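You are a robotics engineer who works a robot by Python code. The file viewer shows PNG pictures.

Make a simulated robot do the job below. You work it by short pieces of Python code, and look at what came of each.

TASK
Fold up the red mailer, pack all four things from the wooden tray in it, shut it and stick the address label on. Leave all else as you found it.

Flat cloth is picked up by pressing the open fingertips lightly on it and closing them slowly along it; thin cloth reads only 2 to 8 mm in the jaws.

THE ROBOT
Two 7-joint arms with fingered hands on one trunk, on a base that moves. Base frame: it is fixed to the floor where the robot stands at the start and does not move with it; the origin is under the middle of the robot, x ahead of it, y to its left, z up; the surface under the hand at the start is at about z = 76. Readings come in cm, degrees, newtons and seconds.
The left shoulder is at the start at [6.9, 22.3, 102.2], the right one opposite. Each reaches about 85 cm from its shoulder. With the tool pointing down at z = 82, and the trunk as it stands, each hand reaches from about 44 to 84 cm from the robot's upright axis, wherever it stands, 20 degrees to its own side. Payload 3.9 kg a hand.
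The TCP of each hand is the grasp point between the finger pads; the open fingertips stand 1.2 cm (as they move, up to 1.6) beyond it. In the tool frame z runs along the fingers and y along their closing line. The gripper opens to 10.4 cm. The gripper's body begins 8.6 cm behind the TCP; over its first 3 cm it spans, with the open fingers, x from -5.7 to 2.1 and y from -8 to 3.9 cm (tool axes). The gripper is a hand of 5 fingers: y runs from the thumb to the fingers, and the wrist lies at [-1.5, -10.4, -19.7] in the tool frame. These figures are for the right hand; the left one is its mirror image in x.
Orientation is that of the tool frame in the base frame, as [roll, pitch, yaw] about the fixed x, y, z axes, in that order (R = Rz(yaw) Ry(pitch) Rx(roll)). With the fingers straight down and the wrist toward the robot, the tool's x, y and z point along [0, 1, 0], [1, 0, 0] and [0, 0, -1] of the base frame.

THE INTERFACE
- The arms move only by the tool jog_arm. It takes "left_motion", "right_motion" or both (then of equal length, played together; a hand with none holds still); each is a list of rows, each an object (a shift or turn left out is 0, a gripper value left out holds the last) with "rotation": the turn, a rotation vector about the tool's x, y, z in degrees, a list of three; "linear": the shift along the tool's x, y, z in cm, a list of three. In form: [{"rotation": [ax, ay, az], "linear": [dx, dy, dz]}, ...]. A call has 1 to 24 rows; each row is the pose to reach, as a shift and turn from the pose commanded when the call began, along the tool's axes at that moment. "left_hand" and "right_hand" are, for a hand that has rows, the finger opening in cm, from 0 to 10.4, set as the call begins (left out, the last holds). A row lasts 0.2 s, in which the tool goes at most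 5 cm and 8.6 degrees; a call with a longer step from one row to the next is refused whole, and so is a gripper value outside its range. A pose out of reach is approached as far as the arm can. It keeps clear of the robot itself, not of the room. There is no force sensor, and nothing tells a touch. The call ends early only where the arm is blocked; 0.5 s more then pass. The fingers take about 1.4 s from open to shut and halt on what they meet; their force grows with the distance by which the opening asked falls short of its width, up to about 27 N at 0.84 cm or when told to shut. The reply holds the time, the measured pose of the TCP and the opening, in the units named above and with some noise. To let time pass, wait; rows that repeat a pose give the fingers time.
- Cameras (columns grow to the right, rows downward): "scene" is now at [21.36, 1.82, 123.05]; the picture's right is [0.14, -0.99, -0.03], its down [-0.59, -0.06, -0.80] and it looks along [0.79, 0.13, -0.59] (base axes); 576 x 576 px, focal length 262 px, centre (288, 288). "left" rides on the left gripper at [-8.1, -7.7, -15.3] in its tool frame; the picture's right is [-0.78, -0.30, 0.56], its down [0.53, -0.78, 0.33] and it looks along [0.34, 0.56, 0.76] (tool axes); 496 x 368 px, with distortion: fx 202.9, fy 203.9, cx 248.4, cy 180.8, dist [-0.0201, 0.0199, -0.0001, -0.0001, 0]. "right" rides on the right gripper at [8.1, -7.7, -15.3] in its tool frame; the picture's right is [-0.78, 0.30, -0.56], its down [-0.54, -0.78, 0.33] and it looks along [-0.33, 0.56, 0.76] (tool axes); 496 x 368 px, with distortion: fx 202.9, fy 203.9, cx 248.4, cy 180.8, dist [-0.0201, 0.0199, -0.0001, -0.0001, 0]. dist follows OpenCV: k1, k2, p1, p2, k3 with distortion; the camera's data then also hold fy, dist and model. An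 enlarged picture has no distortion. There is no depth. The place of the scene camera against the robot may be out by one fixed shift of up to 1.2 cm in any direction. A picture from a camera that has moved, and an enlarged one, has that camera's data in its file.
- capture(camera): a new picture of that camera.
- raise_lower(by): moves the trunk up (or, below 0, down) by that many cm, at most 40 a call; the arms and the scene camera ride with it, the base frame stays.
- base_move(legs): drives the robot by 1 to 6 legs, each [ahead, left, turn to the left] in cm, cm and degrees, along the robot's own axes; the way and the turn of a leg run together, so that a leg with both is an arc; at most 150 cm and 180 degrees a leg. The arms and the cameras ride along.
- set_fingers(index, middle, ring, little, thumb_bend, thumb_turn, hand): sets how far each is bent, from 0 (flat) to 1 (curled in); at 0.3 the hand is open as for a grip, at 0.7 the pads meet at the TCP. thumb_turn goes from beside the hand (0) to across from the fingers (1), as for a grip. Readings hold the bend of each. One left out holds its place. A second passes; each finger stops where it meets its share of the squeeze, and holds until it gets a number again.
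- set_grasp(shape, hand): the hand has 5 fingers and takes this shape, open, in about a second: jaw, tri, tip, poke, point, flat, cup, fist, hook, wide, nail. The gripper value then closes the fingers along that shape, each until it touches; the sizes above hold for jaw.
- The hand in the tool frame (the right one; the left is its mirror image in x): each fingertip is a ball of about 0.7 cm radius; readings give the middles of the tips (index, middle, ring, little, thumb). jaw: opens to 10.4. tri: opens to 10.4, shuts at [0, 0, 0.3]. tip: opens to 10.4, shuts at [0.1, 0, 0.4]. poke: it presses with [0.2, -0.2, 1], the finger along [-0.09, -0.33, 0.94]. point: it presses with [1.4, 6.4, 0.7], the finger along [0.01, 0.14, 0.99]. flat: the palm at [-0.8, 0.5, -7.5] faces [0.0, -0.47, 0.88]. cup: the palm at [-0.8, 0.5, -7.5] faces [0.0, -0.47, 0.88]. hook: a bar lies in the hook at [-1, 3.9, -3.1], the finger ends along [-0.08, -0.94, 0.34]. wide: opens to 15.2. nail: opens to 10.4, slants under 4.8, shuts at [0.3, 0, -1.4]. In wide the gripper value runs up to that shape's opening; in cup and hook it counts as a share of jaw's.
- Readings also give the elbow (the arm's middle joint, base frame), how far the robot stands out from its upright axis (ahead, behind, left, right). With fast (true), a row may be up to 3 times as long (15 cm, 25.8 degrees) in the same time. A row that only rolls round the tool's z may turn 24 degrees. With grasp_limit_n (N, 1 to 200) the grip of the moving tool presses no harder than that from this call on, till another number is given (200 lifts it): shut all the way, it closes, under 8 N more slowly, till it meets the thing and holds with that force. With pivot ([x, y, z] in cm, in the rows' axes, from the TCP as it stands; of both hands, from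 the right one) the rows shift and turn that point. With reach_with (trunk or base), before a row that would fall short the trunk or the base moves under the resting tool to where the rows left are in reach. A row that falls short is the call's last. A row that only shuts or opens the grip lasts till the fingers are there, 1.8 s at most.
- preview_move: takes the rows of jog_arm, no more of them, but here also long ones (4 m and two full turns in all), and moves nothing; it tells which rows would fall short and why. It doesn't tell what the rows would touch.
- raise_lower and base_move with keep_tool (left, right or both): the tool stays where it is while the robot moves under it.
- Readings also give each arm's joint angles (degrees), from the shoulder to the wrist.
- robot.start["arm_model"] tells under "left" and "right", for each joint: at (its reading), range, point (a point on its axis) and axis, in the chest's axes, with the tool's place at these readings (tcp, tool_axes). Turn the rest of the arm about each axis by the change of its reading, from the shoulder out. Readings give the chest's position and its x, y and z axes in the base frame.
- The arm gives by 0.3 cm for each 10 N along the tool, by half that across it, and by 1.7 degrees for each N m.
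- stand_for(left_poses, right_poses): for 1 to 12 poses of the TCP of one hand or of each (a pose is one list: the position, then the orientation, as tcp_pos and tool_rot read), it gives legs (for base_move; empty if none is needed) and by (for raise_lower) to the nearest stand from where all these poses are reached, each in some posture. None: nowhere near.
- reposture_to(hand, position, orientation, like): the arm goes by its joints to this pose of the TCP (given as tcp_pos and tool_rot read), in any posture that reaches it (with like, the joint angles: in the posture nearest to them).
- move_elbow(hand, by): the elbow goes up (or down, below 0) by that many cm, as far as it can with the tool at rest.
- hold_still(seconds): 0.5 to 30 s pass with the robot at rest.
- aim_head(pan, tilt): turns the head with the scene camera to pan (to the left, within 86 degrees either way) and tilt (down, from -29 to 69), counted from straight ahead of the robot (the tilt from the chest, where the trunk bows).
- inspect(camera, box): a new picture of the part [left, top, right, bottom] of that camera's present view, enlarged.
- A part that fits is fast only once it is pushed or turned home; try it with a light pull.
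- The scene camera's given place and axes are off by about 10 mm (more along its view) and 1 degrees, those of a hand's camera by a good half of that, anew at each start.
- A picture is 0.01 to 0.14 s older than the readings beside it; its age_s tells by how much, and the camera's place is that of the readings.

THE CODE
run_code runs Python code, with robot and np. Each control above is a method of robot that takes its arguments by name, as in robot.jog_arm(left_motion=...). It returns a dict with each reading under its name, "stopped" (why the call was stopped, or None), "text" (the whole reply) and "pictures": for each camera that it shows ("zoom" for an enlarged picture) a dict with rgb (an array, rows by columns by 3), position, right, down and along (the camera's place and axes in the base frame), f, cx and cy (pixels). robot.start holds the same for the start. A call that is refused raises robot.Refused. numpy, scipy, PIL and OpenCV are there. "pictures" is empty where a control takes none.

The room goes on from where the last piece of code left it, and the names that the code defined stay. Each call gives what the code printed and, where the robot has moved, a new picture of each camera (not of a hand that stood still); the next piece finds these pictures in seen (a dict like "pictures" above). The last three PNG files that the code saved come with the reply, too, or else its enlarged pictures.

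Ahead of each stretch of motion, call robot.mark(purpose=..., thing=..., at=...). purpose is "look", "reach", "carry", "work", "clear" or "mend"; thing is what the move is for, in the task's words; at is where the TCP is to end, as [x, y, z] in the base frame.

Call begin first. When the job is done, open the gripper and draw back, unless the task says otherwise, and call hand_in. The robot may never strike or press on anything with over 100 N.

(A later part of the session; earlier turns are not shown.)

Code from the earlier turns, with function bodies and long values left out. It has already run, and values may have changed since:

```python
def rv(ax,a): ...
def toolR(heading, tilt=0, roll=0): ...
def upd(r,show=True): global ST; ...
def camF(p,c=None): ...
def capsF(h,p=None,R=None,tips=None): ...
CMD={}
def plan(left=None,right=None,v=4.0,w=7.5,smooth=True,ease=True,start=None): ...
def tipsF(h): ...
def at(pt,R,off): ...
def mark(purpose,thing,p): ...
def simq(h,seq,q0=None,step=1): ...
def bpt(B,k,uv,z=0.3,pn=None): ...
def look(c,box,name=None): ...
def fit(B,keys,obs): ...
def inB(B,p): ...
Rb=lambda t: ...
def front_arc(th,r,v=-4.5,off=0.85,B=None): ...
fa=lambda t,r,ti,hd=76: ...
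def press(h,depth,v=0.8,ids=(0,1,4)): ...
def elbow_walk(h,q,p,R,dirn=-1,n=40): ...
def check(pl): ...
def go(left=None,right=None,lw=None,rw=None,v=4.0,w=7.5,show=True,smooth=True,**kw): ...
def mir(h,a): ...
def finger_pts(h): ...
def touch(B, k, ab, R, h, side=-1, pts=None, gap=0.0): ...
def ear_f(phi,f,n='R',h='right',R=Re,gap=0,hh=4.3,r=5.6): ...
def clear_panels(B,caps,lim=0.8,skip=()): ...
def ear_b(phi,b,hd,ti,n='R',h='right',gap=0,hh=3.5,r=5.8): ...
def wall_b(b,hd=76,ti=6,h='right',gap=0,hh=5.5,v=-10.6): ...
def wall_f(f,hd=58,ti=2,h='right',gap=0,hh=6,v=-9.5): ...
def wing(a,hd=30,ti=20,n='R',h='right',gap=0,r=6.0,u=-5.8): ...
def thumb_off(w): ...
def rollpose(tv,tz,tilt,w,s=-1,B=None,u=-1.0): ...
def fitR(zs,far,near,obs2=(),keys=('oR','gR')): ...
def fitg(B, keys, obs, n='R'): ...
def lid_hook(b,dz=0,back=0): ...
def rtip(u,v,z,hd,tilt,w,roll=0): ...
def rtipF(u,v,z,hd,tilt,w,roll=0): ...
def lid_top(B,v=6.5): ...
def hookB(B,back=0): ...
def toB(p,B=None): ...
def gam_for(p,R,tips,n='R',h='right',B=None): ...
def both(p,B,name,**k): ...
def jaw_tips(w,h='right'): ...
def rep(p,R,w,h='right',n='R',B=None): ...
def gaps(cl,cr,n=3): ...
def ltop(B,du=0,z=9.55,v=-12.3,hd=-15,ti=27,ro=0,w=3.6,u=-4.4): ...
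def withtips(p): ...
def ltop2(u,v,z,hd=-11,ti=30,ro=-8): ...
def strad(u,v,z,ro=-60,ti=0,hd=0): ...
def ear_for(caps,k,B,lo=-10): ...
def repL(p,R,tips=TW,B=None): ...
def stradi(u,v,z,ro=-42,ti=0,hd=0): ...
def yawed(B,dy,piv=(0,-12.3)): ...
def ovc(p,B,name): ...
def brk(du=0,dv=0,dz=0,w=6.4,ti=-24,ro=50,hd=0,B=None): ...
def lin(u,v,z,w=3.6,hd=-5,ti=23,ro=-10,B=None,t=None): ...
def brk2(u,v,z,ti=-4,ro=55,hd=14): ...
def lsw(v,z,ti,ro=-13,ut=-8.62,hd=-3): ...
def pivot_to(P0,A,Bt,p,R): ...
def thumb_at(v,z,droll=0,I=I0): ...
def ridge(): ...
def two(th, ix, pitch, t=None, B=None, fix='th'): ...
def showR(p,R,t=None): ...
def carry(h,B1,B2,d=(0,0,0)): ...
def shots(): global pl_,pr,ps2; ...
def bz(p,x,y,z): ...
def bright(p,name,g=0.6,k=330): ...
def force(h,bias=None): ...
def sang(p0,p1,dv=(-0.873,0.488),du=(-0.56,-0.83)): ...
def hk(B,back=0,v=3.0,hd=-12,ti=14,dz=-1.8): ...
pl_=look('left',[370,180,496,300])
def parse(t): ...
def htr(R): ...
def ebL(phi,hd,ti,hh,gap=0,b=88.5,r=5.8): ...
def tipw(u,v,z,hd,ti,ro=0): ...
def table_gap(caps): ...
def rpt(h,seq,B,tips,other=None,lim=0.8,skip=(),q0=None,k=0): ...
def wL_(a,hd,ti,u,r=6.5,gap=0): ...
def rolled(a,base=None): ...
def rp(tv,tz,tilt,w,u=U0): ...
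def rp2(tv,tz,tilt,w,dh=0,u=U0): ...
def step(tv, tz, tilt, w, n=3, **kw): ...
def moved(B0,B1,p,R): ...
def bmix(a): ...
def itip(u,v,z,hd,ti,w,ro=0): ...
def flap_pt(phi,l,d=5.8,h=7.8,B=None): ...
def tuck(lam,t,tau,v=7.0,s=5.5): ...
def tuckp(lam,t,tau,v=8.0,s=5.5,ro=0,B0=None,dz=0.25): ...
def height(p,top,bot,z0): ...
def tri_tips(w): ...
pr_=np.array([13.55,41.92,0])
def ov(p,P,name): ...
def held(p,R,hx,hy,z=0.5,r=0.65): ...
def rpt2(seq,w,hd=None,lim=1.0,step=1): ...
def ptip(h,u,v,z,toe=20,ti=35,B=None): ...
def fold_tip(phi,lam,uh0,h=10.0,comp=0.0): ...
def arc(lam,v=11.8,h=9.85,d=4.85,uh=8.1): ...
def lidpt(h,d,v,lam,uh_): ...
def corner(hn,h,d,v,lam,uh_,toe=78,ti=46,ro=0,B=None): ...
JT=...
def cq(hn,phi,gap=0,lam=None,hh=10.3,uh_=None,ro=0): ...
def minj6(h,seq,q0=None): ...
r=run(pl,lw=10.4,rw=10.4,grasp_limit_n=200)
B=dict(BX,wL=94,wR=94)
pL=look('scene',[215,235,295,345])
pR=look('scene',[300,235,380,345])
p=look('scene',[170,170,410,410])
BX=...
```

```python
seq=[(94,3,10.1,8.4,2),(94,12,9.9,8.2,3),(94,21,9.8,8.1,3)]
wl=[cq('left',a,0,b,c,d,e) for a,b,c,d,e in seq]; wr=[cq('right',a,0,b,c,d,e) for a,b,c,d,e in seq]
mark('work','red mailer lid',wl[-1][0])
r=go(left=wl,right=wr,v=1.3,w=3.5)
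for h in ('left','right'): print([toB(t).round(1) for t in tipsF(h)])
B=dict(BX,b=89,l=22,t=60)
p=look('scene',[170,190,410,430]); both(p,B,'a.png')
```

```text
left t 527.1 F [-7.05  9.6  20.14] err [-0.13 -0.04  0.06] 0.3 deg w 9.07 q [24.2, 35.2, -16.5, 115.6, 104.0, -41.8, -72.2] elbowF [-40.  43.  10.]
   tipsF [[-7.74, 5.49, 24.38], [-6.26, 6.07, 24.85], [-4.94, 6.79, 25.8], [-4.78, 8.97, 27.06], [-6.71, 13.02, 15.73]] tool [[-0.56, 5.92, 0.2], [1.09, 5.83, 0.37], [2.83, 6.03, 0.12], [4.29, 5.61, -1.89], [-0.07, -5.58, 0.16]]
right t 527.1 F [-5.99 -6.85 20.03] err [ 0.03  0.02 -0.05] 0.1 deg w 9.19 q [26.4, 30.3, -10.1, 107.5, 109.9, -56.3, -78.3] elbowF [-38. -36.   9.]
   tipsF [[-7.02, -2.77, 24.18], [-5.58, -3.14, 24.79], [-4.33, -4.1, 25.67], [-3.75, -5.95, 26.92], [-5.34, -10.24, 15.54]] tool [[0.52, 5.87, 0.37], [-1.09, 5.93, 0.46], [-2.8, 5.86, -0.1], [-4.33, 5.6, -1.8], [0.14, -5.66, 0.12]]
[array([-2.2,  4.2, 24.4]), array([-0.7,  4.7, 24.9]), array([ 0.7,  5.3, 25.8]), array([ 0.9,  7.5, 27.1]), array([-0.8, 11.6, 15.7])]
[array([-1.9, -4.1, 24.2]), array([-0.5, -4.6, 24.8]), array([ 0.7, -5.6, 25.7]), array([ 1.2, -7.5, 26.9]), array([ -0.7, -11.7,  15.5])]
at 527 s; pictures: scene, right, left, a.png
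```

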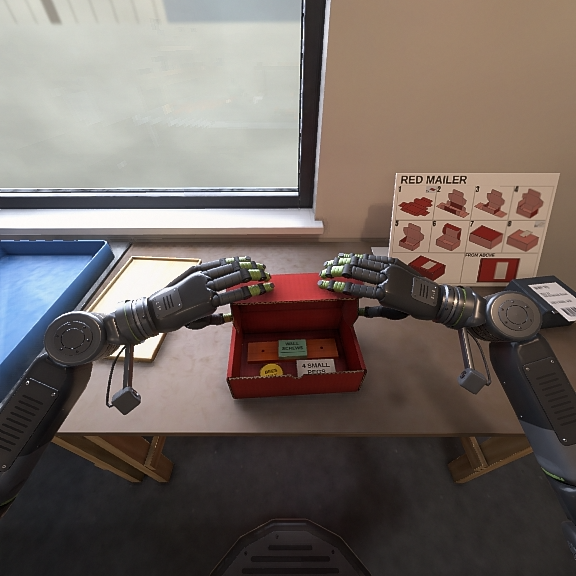

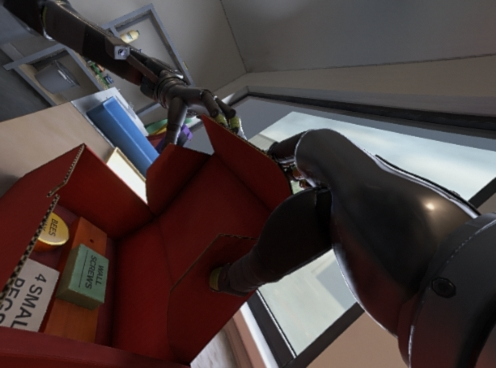

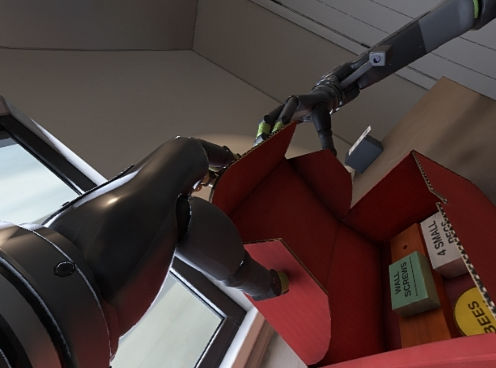

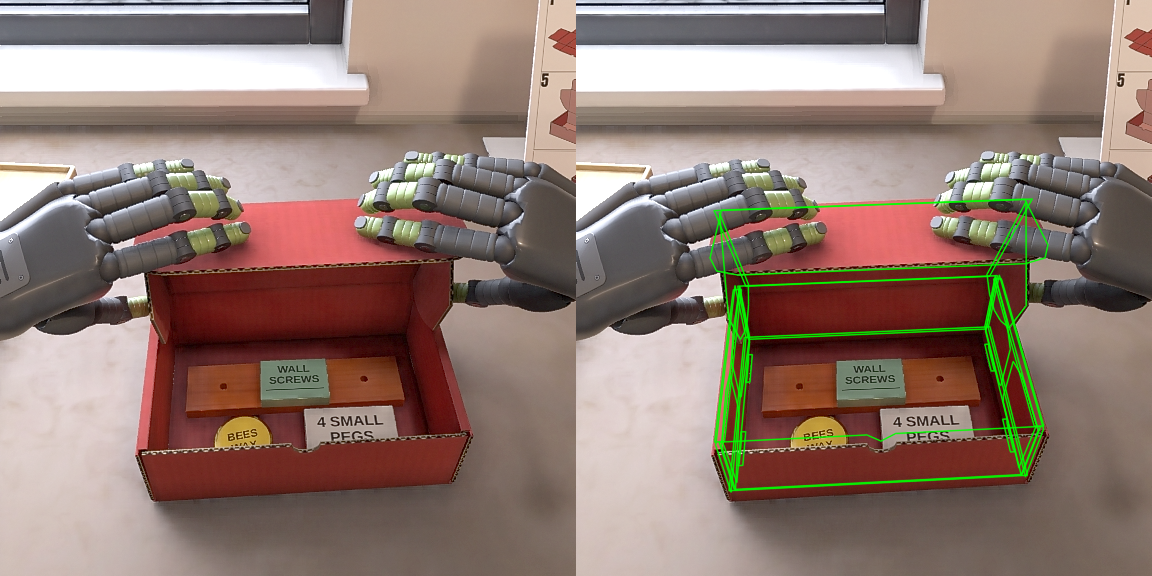

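```python
cl=camF(seen['left'],'left'); cr=camF(seen['right'],'right')
obs=[(p,'f',(-7.95,12.25,0),(158,500)),(p,'f',(-7.95,-12.25,0),(448,484)),(p,'f',(-16.05,12.25,0),(142,453)),(p,'f',(-16.05,-12.25,0),(467,436)),
 (cl,'wL',(28.1,18.6,0),(281,240)),(cl,'wL',(22.6,18.6,0),(328,295)),(cl,'wR',(28.1,-18.6),(325,149)),(cl,'wR',(22.6,-18.6),(352,173)),
 (cr,'wR',(28.1,-18.6,0),(218,235)),(cr,'wR',(22.6,-18.6,0),(170,287)),(cr,'wL',(28.1,18.6),(167,143)),(cr,'wL',(22.6,18.6),(145,173))]
B1=fit(dict(B,b=89.5),['u','v','yaw','l','wL','wR'],obs)
B1['t']=64
both(p,B1,'a.png'); both(cl,B1,'b.png'); both(cr,B1,'c.png')
```

```text
fit {'u': -6.11, 'v': 1.38, 'yaw': 3.4, 'l': 19.54, 'wL': 97.05, 'wR': 97.64} res [0.23 0.16 0.24 0.18 0.14 0.18 0.65 0.64 0.15 0.21 0.54 0.4 ]
at 527 s; pictures: a.png, b.png, c.png
```

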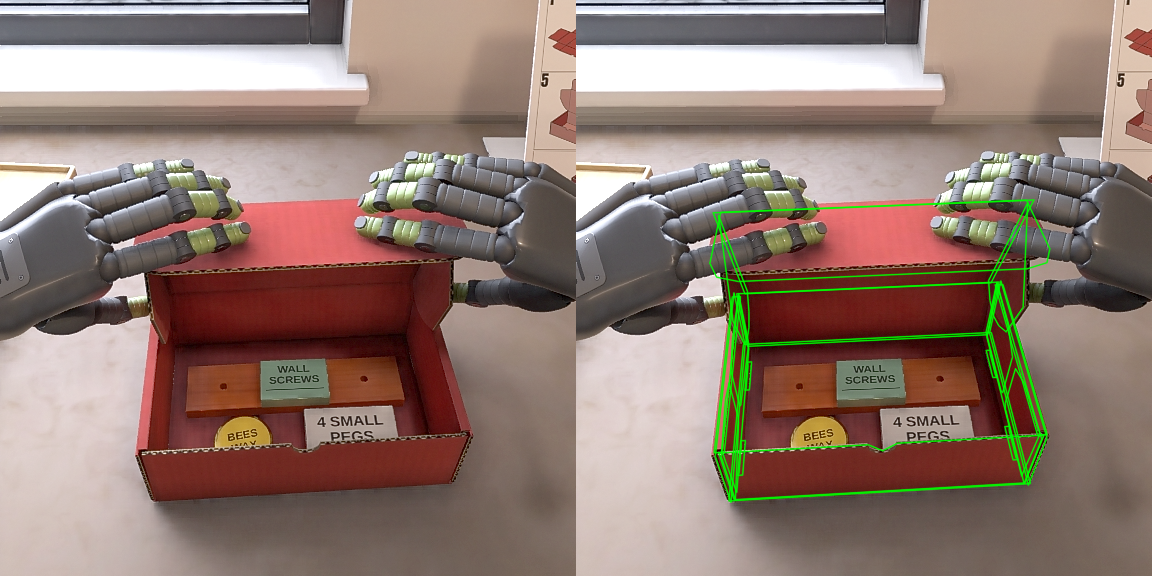

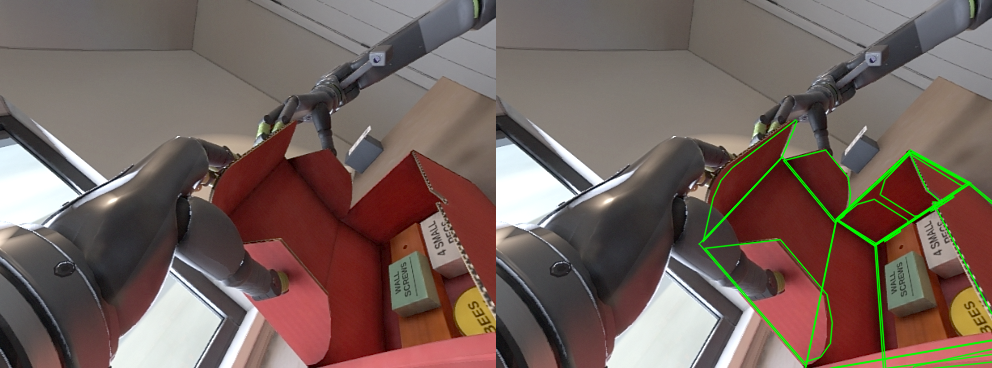

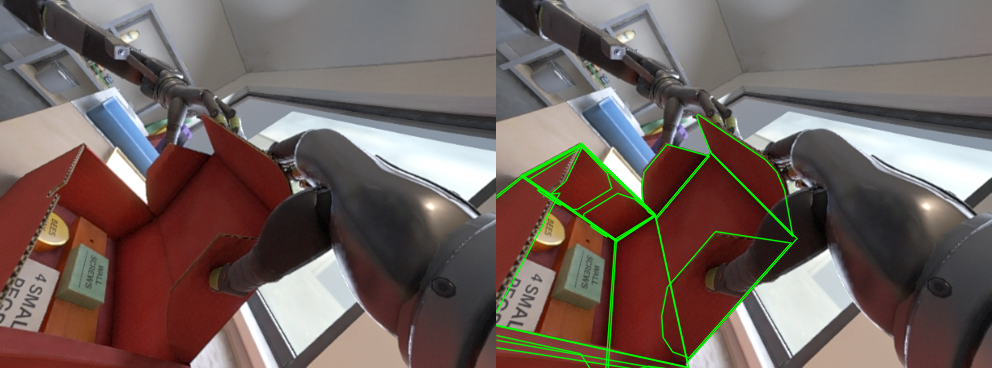

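```python
BX=dict(B1,t=60)
for h in ('left','right'):
    print(h,'now thumb',toB(tipsF(h)[4]).round(2),'cmd',CMD[h][0].round(2),cq(h,94,0,20,9.7,8.1,3)[0].round(2)); q0=None
    for lam,hh,ro in [(20,9.7,3),(30,9.8,3),(40,9.9,3),(46,10,3),(50,10.1,3),(54,10.2,3)]:
        p_,R=cq(h,94,0,lam,hh,8.1,ro)
        B=dict(BX,wL=95,wR=95,b=89.5,l=lam+0.5)
        q,e,el=simq(h,[(p_,R)],q0=q0)[-1]; q0=q
        c=capsF(h,p_,R)
        print(round(lam),p_.round(1),'th',toB(p_+R@JT[h][4]).round(1),'ix',toB(p_+R@JT[h][0]).round(1),q.round(0),el.round(0),round(e,2),clear_panels(B,c,1.5),table_gap(c), 'cam',(p_+R@mir(h,[8.1,-7.7,-15.3])).round(0))
```

```text
left now thumb [ 0.09 11.65 15.73] cmd [-6.92  9.64 20.08] [-7.52  9.58 20.14]
20 [-7.5  9.6 20.1] th [-0.3 11.9 15.4] ix [-1.8  4.1 24.4] [ 24.  36. -17. 116. 104. -41. -71.] [-40.  43.  10.] 0.01 {'t': (0.1, 6), 'wL': (-0.3, 17)} (14.9, 17) cam [-22.  21.  19.]
30 [-9.5  9.5 18.5] th [-1.5 11.9 13.9] ix [-4.5  4.1 22.5] [ 16.  32. -13. 118. 107. -42. -88.] [-44.  42.   8.] 0.02 {'t': (0.1, 6), 'wL': (-0.3, 17)} (12.2, 2) cam [-24.  21.  15.]
40 [-11.2   9.4  16.5] th [-2.4 11.9 12.2] ix [-6.8  4.1 20.2] [   8.   28.  -10.  118.  111.  -46. -107.] [-47.  40.   6.] 0.0 {'t': (0.2, 6), 'wL': (-0.3, 17)} (8.2, 2) cam [-25.  21.  11.]
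46 [-12.1   9.3  15.2] th [-2.9 11.9 11.2] ix [-8.1  4.1 18.6] [   5.   25.   -8.  117.  114.  -49. -119.] [-49.  38.   5.] 0.0 {'t': (0.3, 6), 'wL': (-0.3, 17)} (5.9, 2) cam [-25.  21.   8.]
50 [-12.6   9.3  14.3] th [-3.1 11.9 10.5] ix [-8.9  4.1 17.5] [   3.   23.   -7.  116.  115.  -52. -126.] [-50.  37.   5.] 0.0 {'t': (0.4, 6), 'wL': (-0.3, 17)} (4.5, 2) cam [-25.  21.   6.]
54 [-13.1   9.2  13.3] th [-3.4 11.9  9.7] ix [-9.6  4.1 16.4] [   1.   21.   -6.  115.  117.  -55. -133.] [-51.  36.   4.] 0.0 {'t': (0.5, 6), 'oL': (1.1, 17), 'sL': (0.8, 17), 'iL': (0.9, 17), 'wL': (-0.3, 17)} (3.1, 2) cam [-25.  21.   5.]
right now thumb [  0.07 -11.64  15.54] cmd [-6.03 -6.87 20.08] [-6.54 -6.92 20.14]
20 [-6.5 -6.9 20.1] th [ -0.3 -11.9  15.4] ix [-1.8 -4.1 24.4] [ 26.  31. -10. 108. 110. -56. -77.] [-39. -37.   9.] 0.0 {'t': (-0.0, 6), 'wR': (-0.2, 17)} (14.9, 17) cam [-20. -20.  19.]
30 [-8.5 -7.  18.5] th [ -1.5 -11.9  13.9] ix [-4.5 -4.1 22.5] [ 19.  28.  -6. 111. 112. -58. -92.] [-42. -35.   7.] 0.01 {'t': (0.1, 6), 'wR': (-0.2, 17)} (11.7, 2) cam [-21. -21.  15.]
40 [-10.2  -7.1  16.5] th [ -2.4 -11.9  12.2] ix [-6.8 -4.1 20.2] [  12.   25.   -3.  111.  115.  -61. -108.] [-45. -34.   6.] 0.01 {'t': (0.1, 6), 'wR': (-0.2, 17)} (7.4, 2) cam [-22. -21.  11.]
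46 [-11.1  -7.2  15.2] th [ -2.9 -11.9  11.2] ix [-8.1 -4.1 18.6] [   9.   22.   -2.  110.  117.  -64. -118.] [-46. -32.   5.] 0.0 {'t': (0.2, 6), 'wR': (-0.2, 17)} (4.8, 2) cam [-22. -21.   8.]
50 [-11.6  -7.2  14.3] th [ -3.1 -11.9  10.5] ix [-8.9 -4.1 17.5] [   8.   21.   -1.  109.  118.  -66. -124.] [-47. -32.   4.] 0.0 {'t': (0.3, 6), 'sR': (1.4, 17), 'wR': (-0.2, 17)} (3.1, 2) cam [-22. -21.   6.]
54 [-12.1  -7.3  13.3] th [ -3.4 -11.9   9.7] ix [-9.6 -4.1 16.4] [   6.   19.    0.  107.  119.  -69. -131.] [-48. -31.   4.] 0.0 {'t': (0.4, 6), 'efR': (1.4, 17), 'oR': (1.0, 17), 'sR': (0.7, 17), 'iR': (0.8, 17), 'wR': (-0.2, 17)} (1.4, 2) cam [-22. -21.   5.]
at 527 s; pictures: none, as the robot has not moved
```

```python
seq=[(30,9.7,3),(39,9.8,3.5),(47,9.8,3.5)]
wl=[cq('left',94,0,b,c,8.1,e) for b,c,e in seq]; wr=[cq('right',94,0,b,c,8.1,e) for b,c,e in seq]
mark('work','red mailer lid',wl[-1][0])
r=go(left=wl,right=wr,v=1.3,w=3.5)
for h in ('left','right'): print([toB(t).round(1) for t in tipsF(h)])
B=dict(BX,b=89.5,l=46,t=62,wL=95,wR=95)
p=look('scene',[170,210,410,450]); both(p,B,'a.png')
cl=camF(r['pictures']['left'],'left'); cr=camF(r['pictures']['right'],'right'); both(cl,B,'b.png'); both(cr,B,'c.png')
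```

```text
left t 530.1 F [-12.18   9.32  14.66] err [-0.1   0.02 -0.13] 0.5 deg w 9.27 q [4.1, 24.4, -7.6, 117.5, 114.1, -49.6, -120.8] elbowF [-49.  38.   5.]
   tipsF [[-14.56, 5.13, 17.93], [-13.52, 5.67, 19.15], [-12.77, 6.37, 20.6], [-13.22, 8.51, 21.85], [-9.97, 12.85, 10.94]] tool [[-0.6, 5.79, 0.26], [1.09, 5.83, 0.37], [2.83, 6.03, 0.12], [4.29, 5.61, -1.89], [-0.07, -5.58, 0.16]]
right t 530.1 F [-11.2   -7.1   14.71] err [-0.1   0.09 -0.08] 0.4 deg w 8.87 q [8.7, 21.3, -0.7, 109.7, 116.5, -65.2, -119.4] elbowF [-47. -32.   4.]
   tipsF [[-13.33, -3.62, 17.23], [-12.95, -3.51, 19.24], [-12.22, -4.49, 20.56], [-12.24, -6.36, 21.9], [-8.69, -10.36, 10.87]] tool [[0.56, 4.73, 0.61], [-1.09, 5.93, 0.46], [-2.8, 5.86, -0.1], [-4.33, 5.6, -1.8], [0.22, -5.61, 0.11]]
[array([-8.2,  4.2, 17.9]), array([-7.1,  4.7, 19.2]), array([-6.4,  5.4, 20.6]), array([-6.7,  7.5, 21.8]), array([-3.2, 11.7, 10.9])]
[array([-7.5, -4.6, 17.2]), array([-7.1, -4.5, 19.2]), array([-6.4, -5.5, 20.6]), array([-6.6, -7.4, 21.9]), array([ -3.3, -11.6,  10.9])]
Traceback (most recent call last):
  File "code302", line 8, in <module>
    cl=camF(r['pictures']['left'],'left'); cr=camF(r['pictures']['right'],'right'); both(cl,B,'b.png'); both(cr,B,'c.png')
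            ~~~~~~~~~~~~~^^^^^^^^
KeyError: 'left'
at 530 s; pictures: scene, right, left, a.png
```

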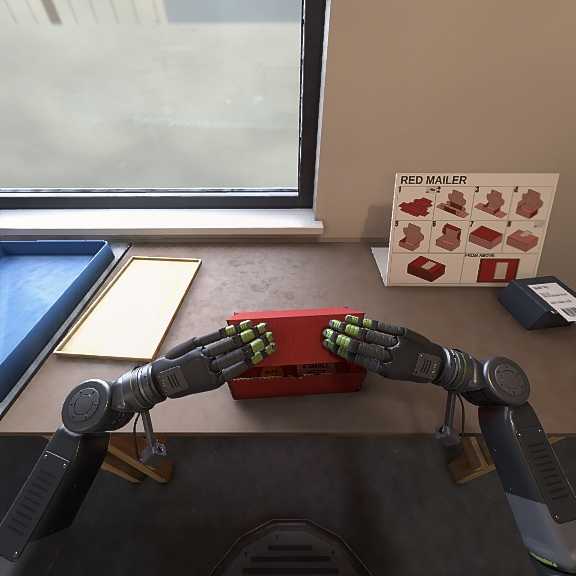

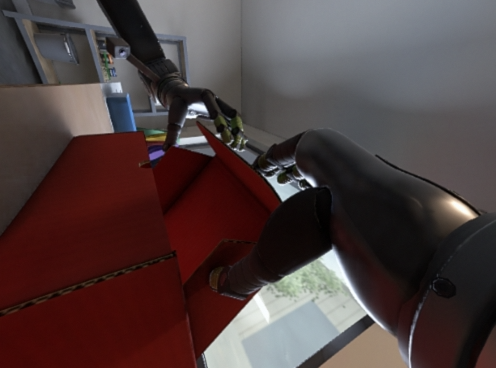

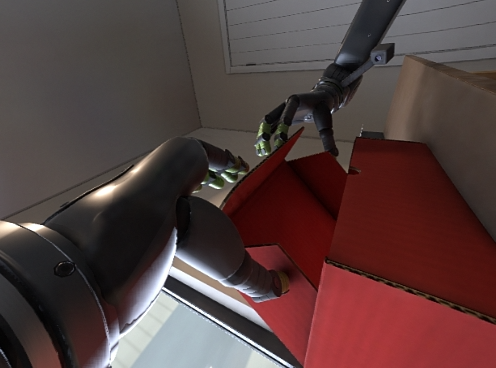

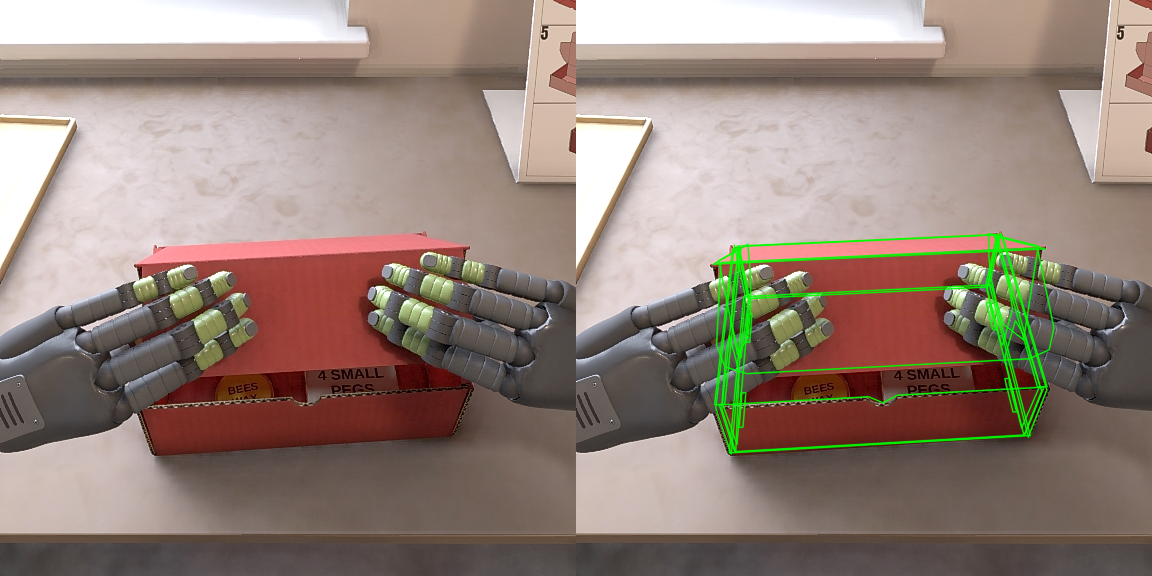

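```python
cl=camF(seen['left'],'left'); cr=camF(seen['right'],'right')
obs=[(p,'f',(-7.95,12.25,0),(158,455)),(p,'f',(-7.95,-12.25,0),(448,438)),(p,'f',(-16.05,12.25,0),(143,407)),(p,'f',(-16.05,-12.25,0),(467,390)),
 (p,'l',(31.3,11.5,0),(137,265)),(p,'l',(31.3,-11.5,0),(470,248))]
B1=fit(B,['u','v','yaw','l'],obs); B1['t']=60
both(p,B1,'a.png'); both(cl,B1,'b.png'); both(cr,B1,'c.png')
```

```text
fit {'u': -6.08, 'v': 1.39, 'yaw': 3.41, 'l': 47.32} res [0.05 0.09 0.07 0.1  0.06 0.1 ]
at 530 s; pictures: a.png, b.png, c.png
```

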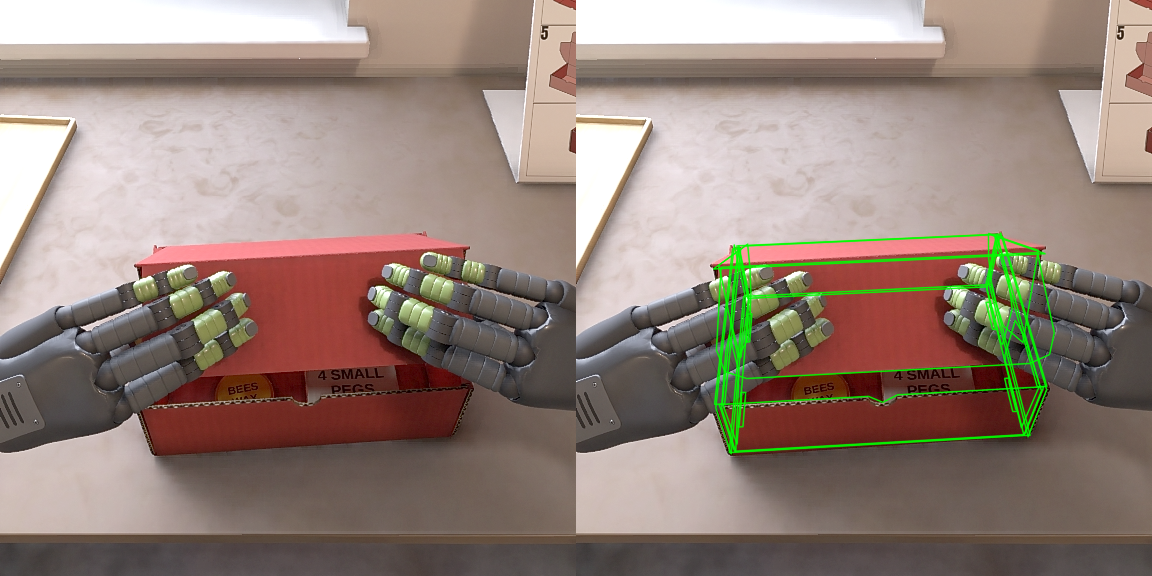

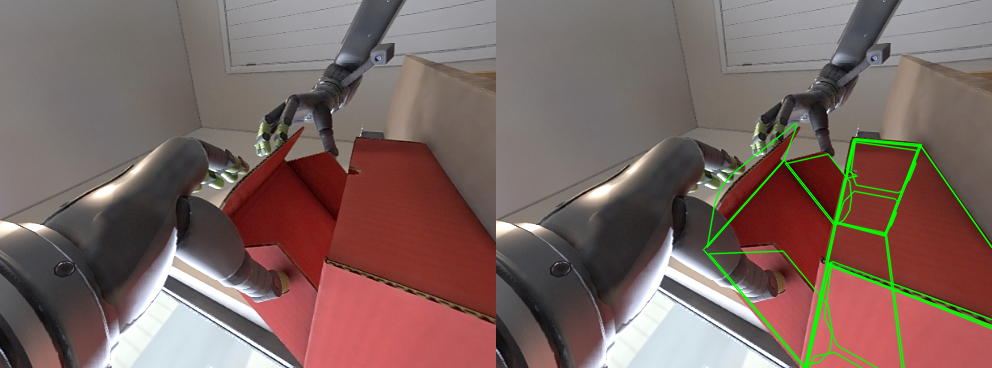

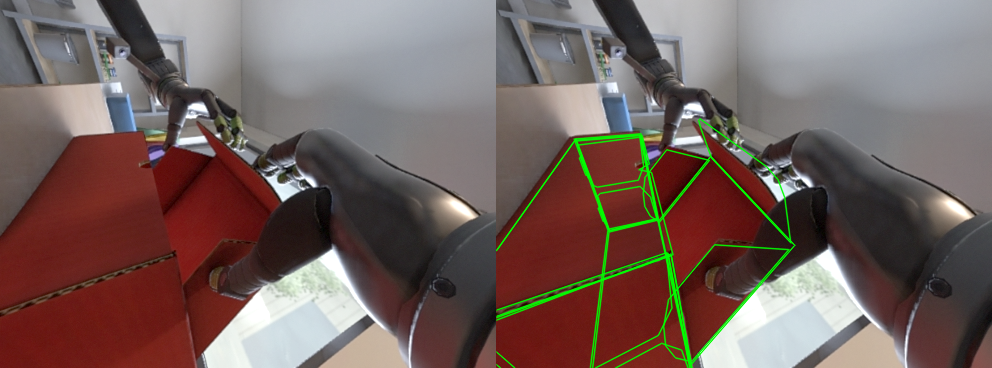

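```python
BX=dict(B1,l=46,t=60); Y=BX['yaw']
def rel(h,out,up,back):
    s=1 if h=='left' else -1; p,R=CMD[h]; th=p+R@np.array([0,-5.98,0.22]); Rz=rv([0,0,1],Y)
    return at(th+Rz@np.array([0,s*out,up]),Rz@rv([0,1,0],back)@Rz.T@R,[0,-5.98,0.22])
def thp(lam,t,s,v=-1.0,hd=-20,ti=15,gap=0,B0=None):
    B0=B0 or BX; B=dict(B0,l=lam-(B0['b']-90),t=t)
    return at(bpt(B,'t',(31.3+s,v),-0.7-gap),toolR(B0['yaw']+hd,ti),[0,-5.98,0.22])
def back(du,v=-4.0,z=5.2,hd=90,ti=17,ro=0): return (inB(BX,np.array([8.1+0.7+du,v,z])),toolR(BX['yaw']+hd,ti,ro))
WL=[rel('left',1.3,0.1,10),rel('left',5,3,28),(inB(BX,np.array([-4,17,22.])),toolR(Y-45,28))]
WR=[rel('right',1.3,0.1,10),rel('right',5,2.5,28),(inB(BX,np.array([0,-19,17.])),toolR(Y+78,35)),(inB(BX,np.array([9,-17,11.])),toolR(Y+86,24)),back(3.5,-9,6.5),back(2.2)]
for lam_ in (46,28):
  B=dict(BX,l=lam_,t=55,wL=88,wR=88)
  print('lam',lam_)
  for h,wp in (('left',WL),('right',WR)):
    pl=plan(**{h:wp},v=3.0,w=6.5); print(h); rpt(h,pl[h],B,JT[h],lim=1.5,k=4)
```

```text
lam 46
left
[-11.9   9.7  14.9] [-2.8 12.2 10.8] [   5.   26.   -8.  117.  114.  -49. -117.] 0.0 {'t': (-0.6, 6), 'wL': (-0.4, 17)} tab (6.0, 2) 
[-11.5  10.5  15.2] [-2.8 13.  10.9] [   7.   29.   -8.  117.  114.  -47. -109.] 0.0 {'t': (-0.2, 6), 'wL': (0.4, 17)} tab (7.6, 2) 
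[-11.1  11.6  15.9] [-2.7 14.1 11.5] [   9.   32.   -8.  117.  114.  -46. -100.] 0.0 {'t': (0.6, 6)} tab (9.6, 2) 
[-10.6  12.9  17.2] [-2.6 15.4 12.5] [ 11.  36.  -8. 118. 114. -45. -91.] 0.0 {} tab (11.8, 17) 
[-10.2  14.1  18.3] [-2.7 16.6 13.6] [ 13.  40.  -8. 118. 115. -44. -83.] 0.0 {} tab (12.8, 17) 
[-10.2  14.9  19. ] [-3.2 17.4 14.3] [ 14.  44.  -9. 120. 112. -41. -73.] 0.0 {} tab (13.5, 17) 
[-10.2  15.6  19.6] [-3.7 18.2 15.1] [ 15.  50. -11. 123. 107. -35. -62.] 0.01 {} tab (14.3, 17) 
[-10.3  16.2  20.2] [-4.2 19.  15.8] [ 17.  55. -13. 126. 100. -31. -48.] 0.01 {} tab (15.0, 17) 
[-10.3  16.8  20.8] [-4.8 19.6 16.5] [ 21.  61. -16. 128.  91. -29. -32.] 0.01 {} tab (15.8, 17) 
[-10.4  17.3  21.3] [-5.4 20.1 17.2] [ 24.  63. -18. 130.  81. -31. -17.] 0.01 {} tab (16.5, 17) 
[-10.5  17.7  21.6] [-6.1 20.5 17.9] [ 27.  64. -19. 132.  74. -36.  -4.] 0.01 {} tab (17.1, 17) 
[-10.7  18.   21.9] [-6.7 20.7 18.4] [ 30.  63. -19. 134.  69. -43.   6.] 0.01 {} tab (17.7, 17) 
[-10.9  18.1  22. ] [-7.3 20.7 18.8] [ 33.  62. -20. 135.  66. -49.  12.] 0.0 {} tab (18.0, 17) 
[-11.1  18.1  22. ] [-7.7 20.7 19. ] [ 35.  61. -21. 135.  65. -53.  16.] 0.0 {} tab (18.2, 17) 
right
[-10.8  -7.6  14.9] [ -2.8 -12.3  10.8] [  10.   22.   -1.  109.  116.  -65. -115.] 0.0 {'t': (-0.6, 6), 'wR': (-0.3, 17)} tab (5.0, 2) 
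[-10.3  -8.4  15.3] [ -2.8 -13.1  10.9] [  12.   25.   -2.  109.  116.  -63. -108.] 0.0 {'t': (-0.1, 6), 'wR': (0.5, 17)} tab (6.9, 2) 
[-9.8 -9.5 16.2] [ -2.8 -14.3  11.7] [ 14.  28.  -2. 109. 116. -62. -99.] 0.0 {'t': (0.9, 6)} tab (9.2, 2) 
[ -9.2 -10.8  17.5] [ -2.8 -15.6  12.8] [ 16.  32.  -2. 109. 116. -61. -90.] 0.0 {} tab (12.0, 2) 
[ -8.6 -12.1  18.1] [ -2.8 -16.9  13.4] [ 19.  35.  -3. 107. 117. -61. -83.] 0.0 {} tab (12.6, 17) 
[ -8.  -13.4  18. ] [ -2.6 -18.5  13.5] [ 23.  38.  -5. 105. 117. -64. -77.] 0.0 {} tab (12.7, 17) 
[ -7.4 -14.9  17.9] [ -2.5 -20.3  13.5] [ 27.  41.  -7. 101. 117. -67. -72.] 0.0 {} tab (12.7, 17) 
[ -6.7 -16.3  17.7] [ -2.2 -21.9  13.5] [ 32.  43. -10.  97. 117. -71. -68.] 0.0 {} tab (12.7, 17) 
[ -5.9 -17.3  17.3] [ -1.7 -23.1  13.5] [ 37.  44. -14.  93. 116. -75. -65.] 0.0 {} tab (12.7, 17) 
[ -4.7 -17.6  16.9] [ -0.7 -23.7  13.3] [ 44.  43. -19.  87. 115. -79. -62.] 0.0 {} tab (12.5, 17) 
[ -2.2 -17.2  15.5] [  2.  -23.7  12.3] [ 50.  40. -23.  79. 111. -83. -65.] 0.0 {} tab (11.5, 17) 
[  0.1 -16.6  14. ] [  4.5 -23.4  11. ] [ 55.  36. -27.  70. 109. -86. -69.] 0.0 {} tab (10.2, 17) 
[  2.3 -15.9  12.4] [  6.8 -23.    9.6] [ 60.  32. -30.  61. 106. -88. -73.] 0.0 {} tab (8.8, 17) 
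[  4.2 -14.8  10.7] [  8.9 -22.1   8.1] [ 64.  27. -33.  52. 103. -89. -78.] 0.01 {} tab (7.3, 17) 
[  5.4 -12.7   9.2] [ 10.4 -20.3   6.8] [ 67.  23. -36.  46. 100. -89. -81.] 0.0 {} tab (6.0, 17) 
[  6.2 -10.3   7.9] [ 11.4 -18.    5.7] [ 69.  19. -38.  41.  98. -88. -83.] 0.0 {} tab (4.9, 17) 
[ 6.7 -7.8  6.8] [ 12.2 -15.5   4.8] [ 70.  15. -40.  37.  96. -86. -84.] 0.01 {} tab (4.0, 17) 
[ 6.5 -5.1  5.9] [ 12.2 -12.9   4. ] [ 70.  13. -41.  37.  95. -84. -83.] 0.0 {} tab (3.2, 17) 
[ 5.7 -3.1  5.4] [ 11.5 -10.8   3.5] [ 68.  12. -41.  41.  94. -82. -80.] 0.0 {} tab (2.7, 17) 
[ 5.1 -1.9  5.2] [11.  -9.7  3.2] [ 66.  12. -42.  44.  94. -81. -78.] 0.0 {'b': (1.1, 16), 'l': (1.2, 16), 'wR': (1.4, 16)} tab (2.5, 17) 
lam 28
left
[-11.9   9.7  14.9] [-2.8 12.2 10.8] [   5.   26.   -8.  117.  114.  -49. -117.] 0.0 {'t': (-0.5, 15), 'wL': (0.4, 17)} tab (6.0, 2) 
[-11.5  10.5  15.2] [-2.8 13.  10.9] [   7.   29.   -8.  117.  114.  -47. -109.] 0.0 {'t': (-0.8, 15), 'wL': (0.8, 17)} tab (7.6, 2) 
[-11.1  11.6  15.9] [-2.7 14.1 11.5] [   9.   32.   -8.  117.  114.  -46. -100.] 0.0 {'t': (-0.8, 12)} tab (9.6, 2) 
[-10.6  12.9  17.2] [-2.6 15.4 12.5] [ 11.  36.  -8. 118. 114. -45. -91.] 0.0 {'t': (-0.8, 9)} tab (11.8, 17) 
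[-10.2  14.1  18.3] [-2.7 16.6 13.6] [ 13.  40.  -8. 118. 115. -44. -83.] 0.0 {'t': (-0.8, 6)} tab (12.8, 17) 
[-10.2  14.9  19. ] [-3.2 17.4 14.3] [ 14.  44.  -9. 120. 112. -41. -73.] 0.0 {'t': (-0.1, 6)} tab (13.5, 17) 
[-10.2  15.6  19.6] [-3.7 18.2 15.1] [ 15.  50. -11. 123. 107. -35. -62.] 0.01 {'t': (0.5, 6)} tab (14.3, 17) 
[-10.3  16.2  20.2] [-4.2 19.  15.8] [ 17.  55. -13. 126. 100. -31. -48.] 0.01 {'t': (1.0, 6)} tab (15.0, 17) 
[-10.3  16.8  20.8] [-4.8 19.6 16.5] [ 21.  61. -16. 128.  91. -29. -32.] 0.01 {'t': (1.4, 6)} tab (15.8, 17) 
[-10.4  17.3  21.3] [-5.4 20.1 17.2] [ 24.  63. -18. 130.  81. -31. -17.] 0.01 {} tab (16.5, 17) 
[-10.5  17.7  21.6] [-6.1 20.5 17.9] [ 27.  64. -19. 132.  74. -36.  -4.] 0.01 {} tab (17.1, 17) 
[-10.7  18.   21.9] [-6.7 20.7 18.4] [ 30.  63. -19. 134.  69. -43.   6.] 0.01 {} tab (17.7, 17) 
[-10.9  18.1  22. ] [-7.3 20.7 18.8] [ 33.  62. -20. 135.  66. -49.  12.] 0.0 {} tab (18.0, 17) 
[-11.1  18.1  22. ] [-7.7 20.7 19. ] [ 35.  61. -21. 135.  65. -53.  16.] 0.0 {} tab (18.2, 17) 
right
[-10.8  -7.6  14.9] [ -2.8 -12.3  10.8] [  10.   22.   -1.  109.  116.  -65. -115.] 0.0 {'t': (-0.5, 15), 'wR': (0.4, 17)} tab (5.0, 2) 
[-10.3  -8.4  15.3] [ -2.8 -13.1  10.9] [  12.   25.   -2.  109.  116.  -63. -108.] 0.0 {'t': (-0.8, 15), 'wR': (0.9, 17)} tab (6.9, 2) 
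[-9.8 -9.5 16.2] [ -2.8 -14.3  11.7] [ 14.  28.  -2. 109. 116. -62. -99.] 0.0 {'t': (-0.8, 12)} tab (9.2, 2) 
[ -9.2 -10.8  17.5] [ -2.8 -15.6  12.8] [ 16.  32.  -2. 109. 116. -61. -90.] 0.0 {'t': (-0.8, 9)} tab (12.0, 2) 
[ -8.6 -12.1  18.1] [ -2.8 -16.9  13.4] [ 19.  35.  -3. 107. 117. -61. -83.] 0.0 {'t': (-0.8, 6)} tab (12.6, 17) 
[ -8.  -13.4  18. ] [ -2.6 -18.5  13.5] [ 23.  38.  -5. 105. 117. -64. -77.] 0.0 {'l': (1.2, 12), 't': (-0.7, 6)} tab (12.7, 17) 
[ -7.4 -14.9  17.9] [ -2.5 -20.3  13.5] [ 27.  41.  -7. 101. 117. -67. -72.] 0.0 {'l': (0.8, 12), 't': (-0.1, 6), 'wR': (1.3, 12)} tab (12.7, 17) 
[ -6.7 -16.3  17.7] [ -2.2 -21.9  13.5] [ 32.  43. -10.  97. 117. -71. -68.] 0.0 {'l': (1.1, 9), 't': (1.2, 6), 'wR': (1.2, 9)} tab (12.7, 17) 
[ -5.9 -17.3  17.3] [ -1.7 -23.1  13.5] [ 37.  44. -14.  93. 116. -75. -65.] 0.0 {} tab (12.7, 17) 
[ -4.7 -17.6  16.9] [ -0.7 -23.7  13.3] [ 44.  43. -19.  87. 115. -79. -62.] 0.0 {} tab (12.5, 17) 
[ -2.2 -17.2  15.5] [  2.  -23.7  12.3] [ 50.  40. -23.  79. 111. -83. -65.] 0.0 {'l': (1.2, 6), 'wR': (1.2, 6)} tab (11.5, 17) 
[  0.1 -16.6  14. ] [  4.5 -23.4  11. ] [ 55.  36. -27.  70. 109. -86. -69.] 0.0 {'l': (1.2, 6), 'wR': (1.2, 6)} tab (10.2, 17) 
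[  2.3 -15.9  12.4] [  6.8 -23.    9.6] [ 60.  32. -30.  61. 106. -88. -73.] 0.0 {} tab (8.8, 17) 
[  4.2 -14.8  10.7] [  8.9 -22.1   8.1] [ 64.  27. -33.  52. 103. -89. -78.] 0.01 {} tab (7.3, 17) 
[  5.4 -12.7   9.2] [ 10.4 -20.3   6.8] [ 67.  23. -36.  46. 100. -89. -81.] 0.0 {} tab (6.0, 17) 
[  6.2 -10.3   7.9] [ 11.4 -18.    5.7] [ 69.  19. -38.  41.  98. -88. -83.] 0.0 {} tab (4.9, 17) 
[ 6.7 -7.8  6.8] [ 12.2 -15.5   4.8] [ 70.  15. -40.  37.  96. -86. -84.] 0.01 {} tab (4.0, 17) 
[ 6.5 -5.1  5.9] [ 12.2 -12.9   4. ] [ 70.  13. -41.  37.  95. -84. -83.] 0.0 {} tab (3.2, 17) 
[ 5.7 -3.1  5.4] [ 11.5 -10.8   3.5] [ 68.  12. -41.  41.  94. -82. -80.] 0.0 {} tab (2.7, 17) 
[ 5.1 -1.9  5.2] [11.  -9.7  3.2] [ 66.  12. -42.  44.  94. -81. -78.] 0.0 {'b': (1.1, 16), 'l': (1.1, 16), 'wR': (1.4, 16)} tab (2.5, 17)
at 530 s; pictures: none, as the robot has not moved
```

```python
WR=[rel('right',1.3,0.1,10),rel('right',5,2.8,28),(inB(BX,np.array([-1,-20,17.5])),toolR(Y+76,32))]
mark('clear','red mailer lid side flaps',WL[-1][0])
r=go(left=WL,right=WR,lw=10.4,rw=10.4,v=2.5,w=6.5)
B=dict(BX,l=40,t=55,wL=88,wR=88)
p=look('scene',[170,210,410,450]); both(p,B,'a.png')
```

```text
left t 533.8 F [-11.2   18.09  21.9 ] err [-0.12 -0.03 -0.1 ] 0.4 deg w 9.94 q [33.6, 59.6, -18.0, 136.5, 63.5, -54.9, 15.9] elbowF [-41.  53.  21.]
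   tipsF [[-7.67, 14.19, 24.39], [-6.49, 15.4, 24.32], [-5.3, 16.67, 24.64], [-5.33, 18.63, 26.22], [-15.09, 21.5, 18.97]] tool [[-0.6, 5.79, 0.26], [1.09, 5.83, 0.37], [2.83, 6.03, 0.12], [4.29, 5.61, -1.89], [-0.01, -5.94, 0.15]]
right t 533.8 F [ -5.79 -18.67  17.6 ] err [ 0.1  -0.04  0.1 ] 0.1 deg w 9.78 q [40.9, 46.8, -16.5, 92.9, 113.5, -77.3, -57.2] elbowF [-35. -44.  17.]
   tipsF [[-5.34, -13.59, 20.29], [-3.74, -13.69, 20.35], [-2.12, -14.36, 20.79], [-0.83, -15.74, 22.09], [-6.71, -23.55, 14.18]] tool [[0.51, 5.73, 0.4], [-1.09, 5.93, 0.46], [-2.8, 5.86, -0.1], [-4.33, 5.6, -1.8], [0.0, -6.02, 0.27]]
at 534 s; pictures: scene, right, left, a.png
```

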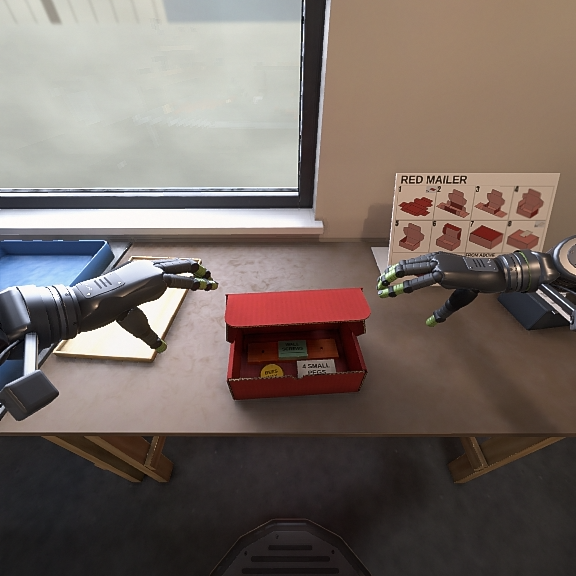

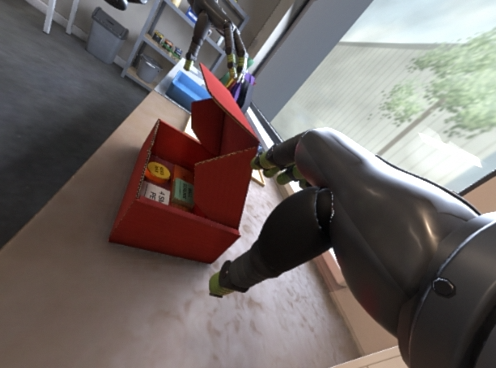

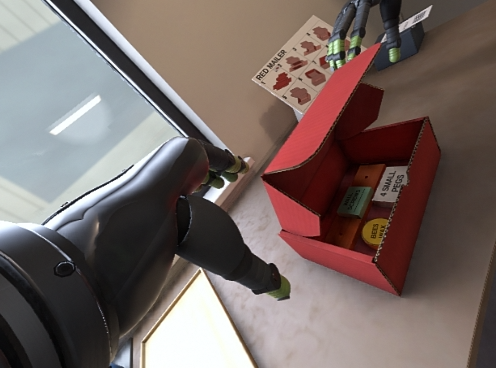

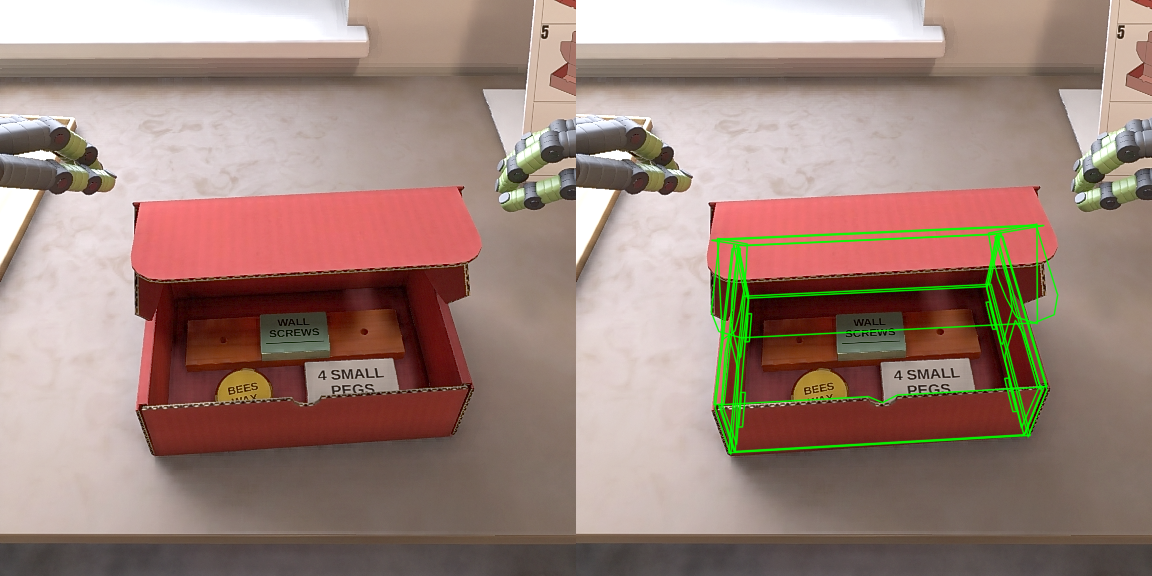

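```python
cl=camF(seen['left'],'left'); cr=camF(seen['right'],'right')
obs=[(p,'f',(-7.95,12.25,0),(158,455)),(p,'f',(-7.95,-12.25,0),(448,438)),(p,'f',(-16.05,12.25,0),(143,407)),(p,'f',(-16.05,-12.25,0),(467,390)),
 (p,'l',(31.3,11.5,0),(133,203)),(p,'l',(31.3,-11.5,0),(463,186)),(p,'wL',(28.1,18.6),(136,273)),(p,'wL',(22.6,18.6),(137,315)),(p,'wR',(28.1,-18.6),(468,263)),(p,'wR',(22.6,-18.6),(468,296)),
 (p,'t',(38.9,9,0),(162,279)),(p,'t',(38.9,-9,0),(455,263))]
B1=fit(dict(B,l=28,wL=80,wR=80),['u','v','yaw','l','t','wL','wR'],obs)
both(p,B1,'a.png')
zl=look('left',[250,130,400,280]); both(zl,B1,'b.png')
zr=look('right',[150,120,290,260]); both(zr,B1,'c.png')
```

```text
fit {'u': -6.03, 'v': 1.41, 'yaw': 3.42, 'l': 26.82, 't': 69.11, 'wL': 80.35, 'wR': 77.16} res [0.08 0.07 0.1  0.08 1.25 1.03 1.75 0.44 1.21 0.69 0.13 0.23]
at 536 s; pictures: a.png, b.png, c.png
```

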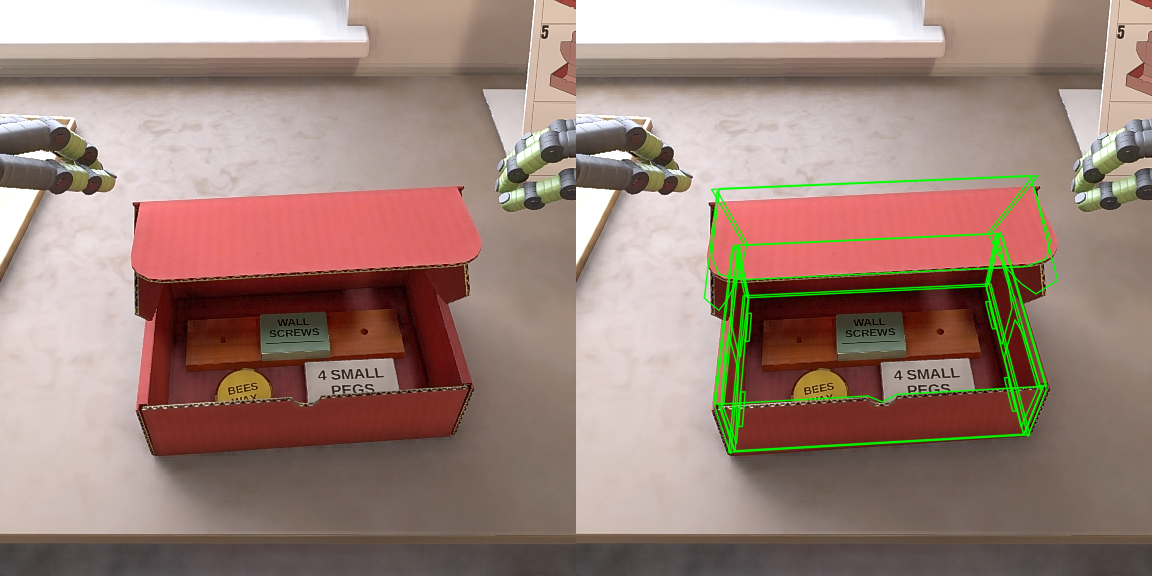

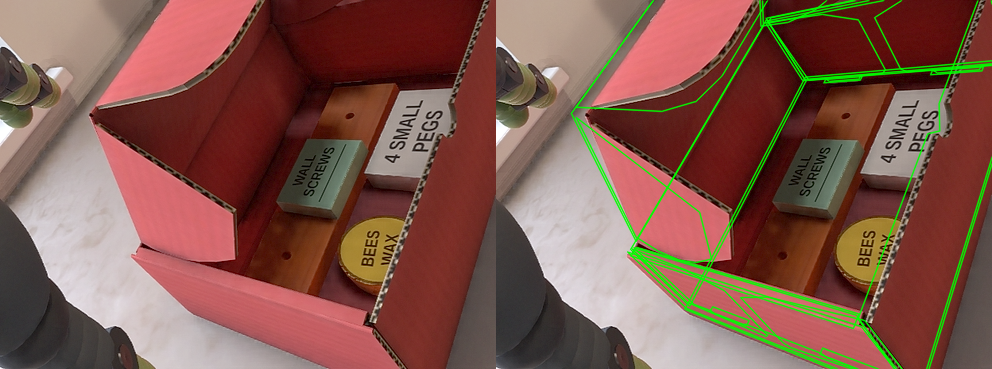

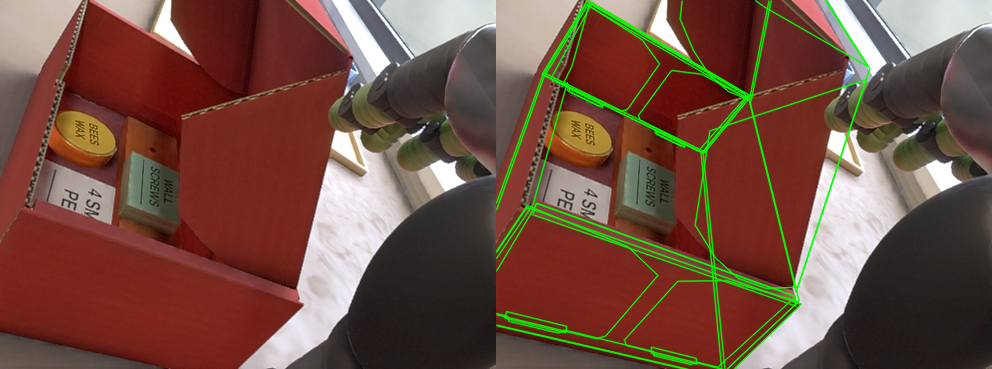

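```python
obs2=obs[:6]+obs[10:]+[(zl,'wL',(28.1,18.6,0),(234,211)),(zl,'wL',(22.6,18.6,0),(235,259)),(zl,'l',(31.3,11.5,0),(90,115)),(zr,'wR',(28.1,-18.6,0),(181,119)),(zr,'wR',(22.6,-18.6,0),(181,218)),(p,'wL',(22.6,18.6),(138,315)),(p,'wR',(22.6,-18.6),(466,296))]
B1=fit(dict(B,l=32,wL=85,wR=85),['u','v','yaw','l','t','wL','wR'],obs2)
both(p,B1,'a.png'); both(zl,B1,'b.png'); both(zr,B1,'c.png')
```

```text
fit {'u': -6.39, 'v': 1.4, 'yaw': 3.38, 'l': 29.74, 't': 54.95, 'wL': 84.23, 'wR': 78.93} res [0.27 0.28 0.37 0.31 0.26 0.04 0.14 0.22 0.42 0.34 0.17 0.62 0.5  0.85
 0.72]
at 536 s; pictures: a.png, b.png, c.png
```

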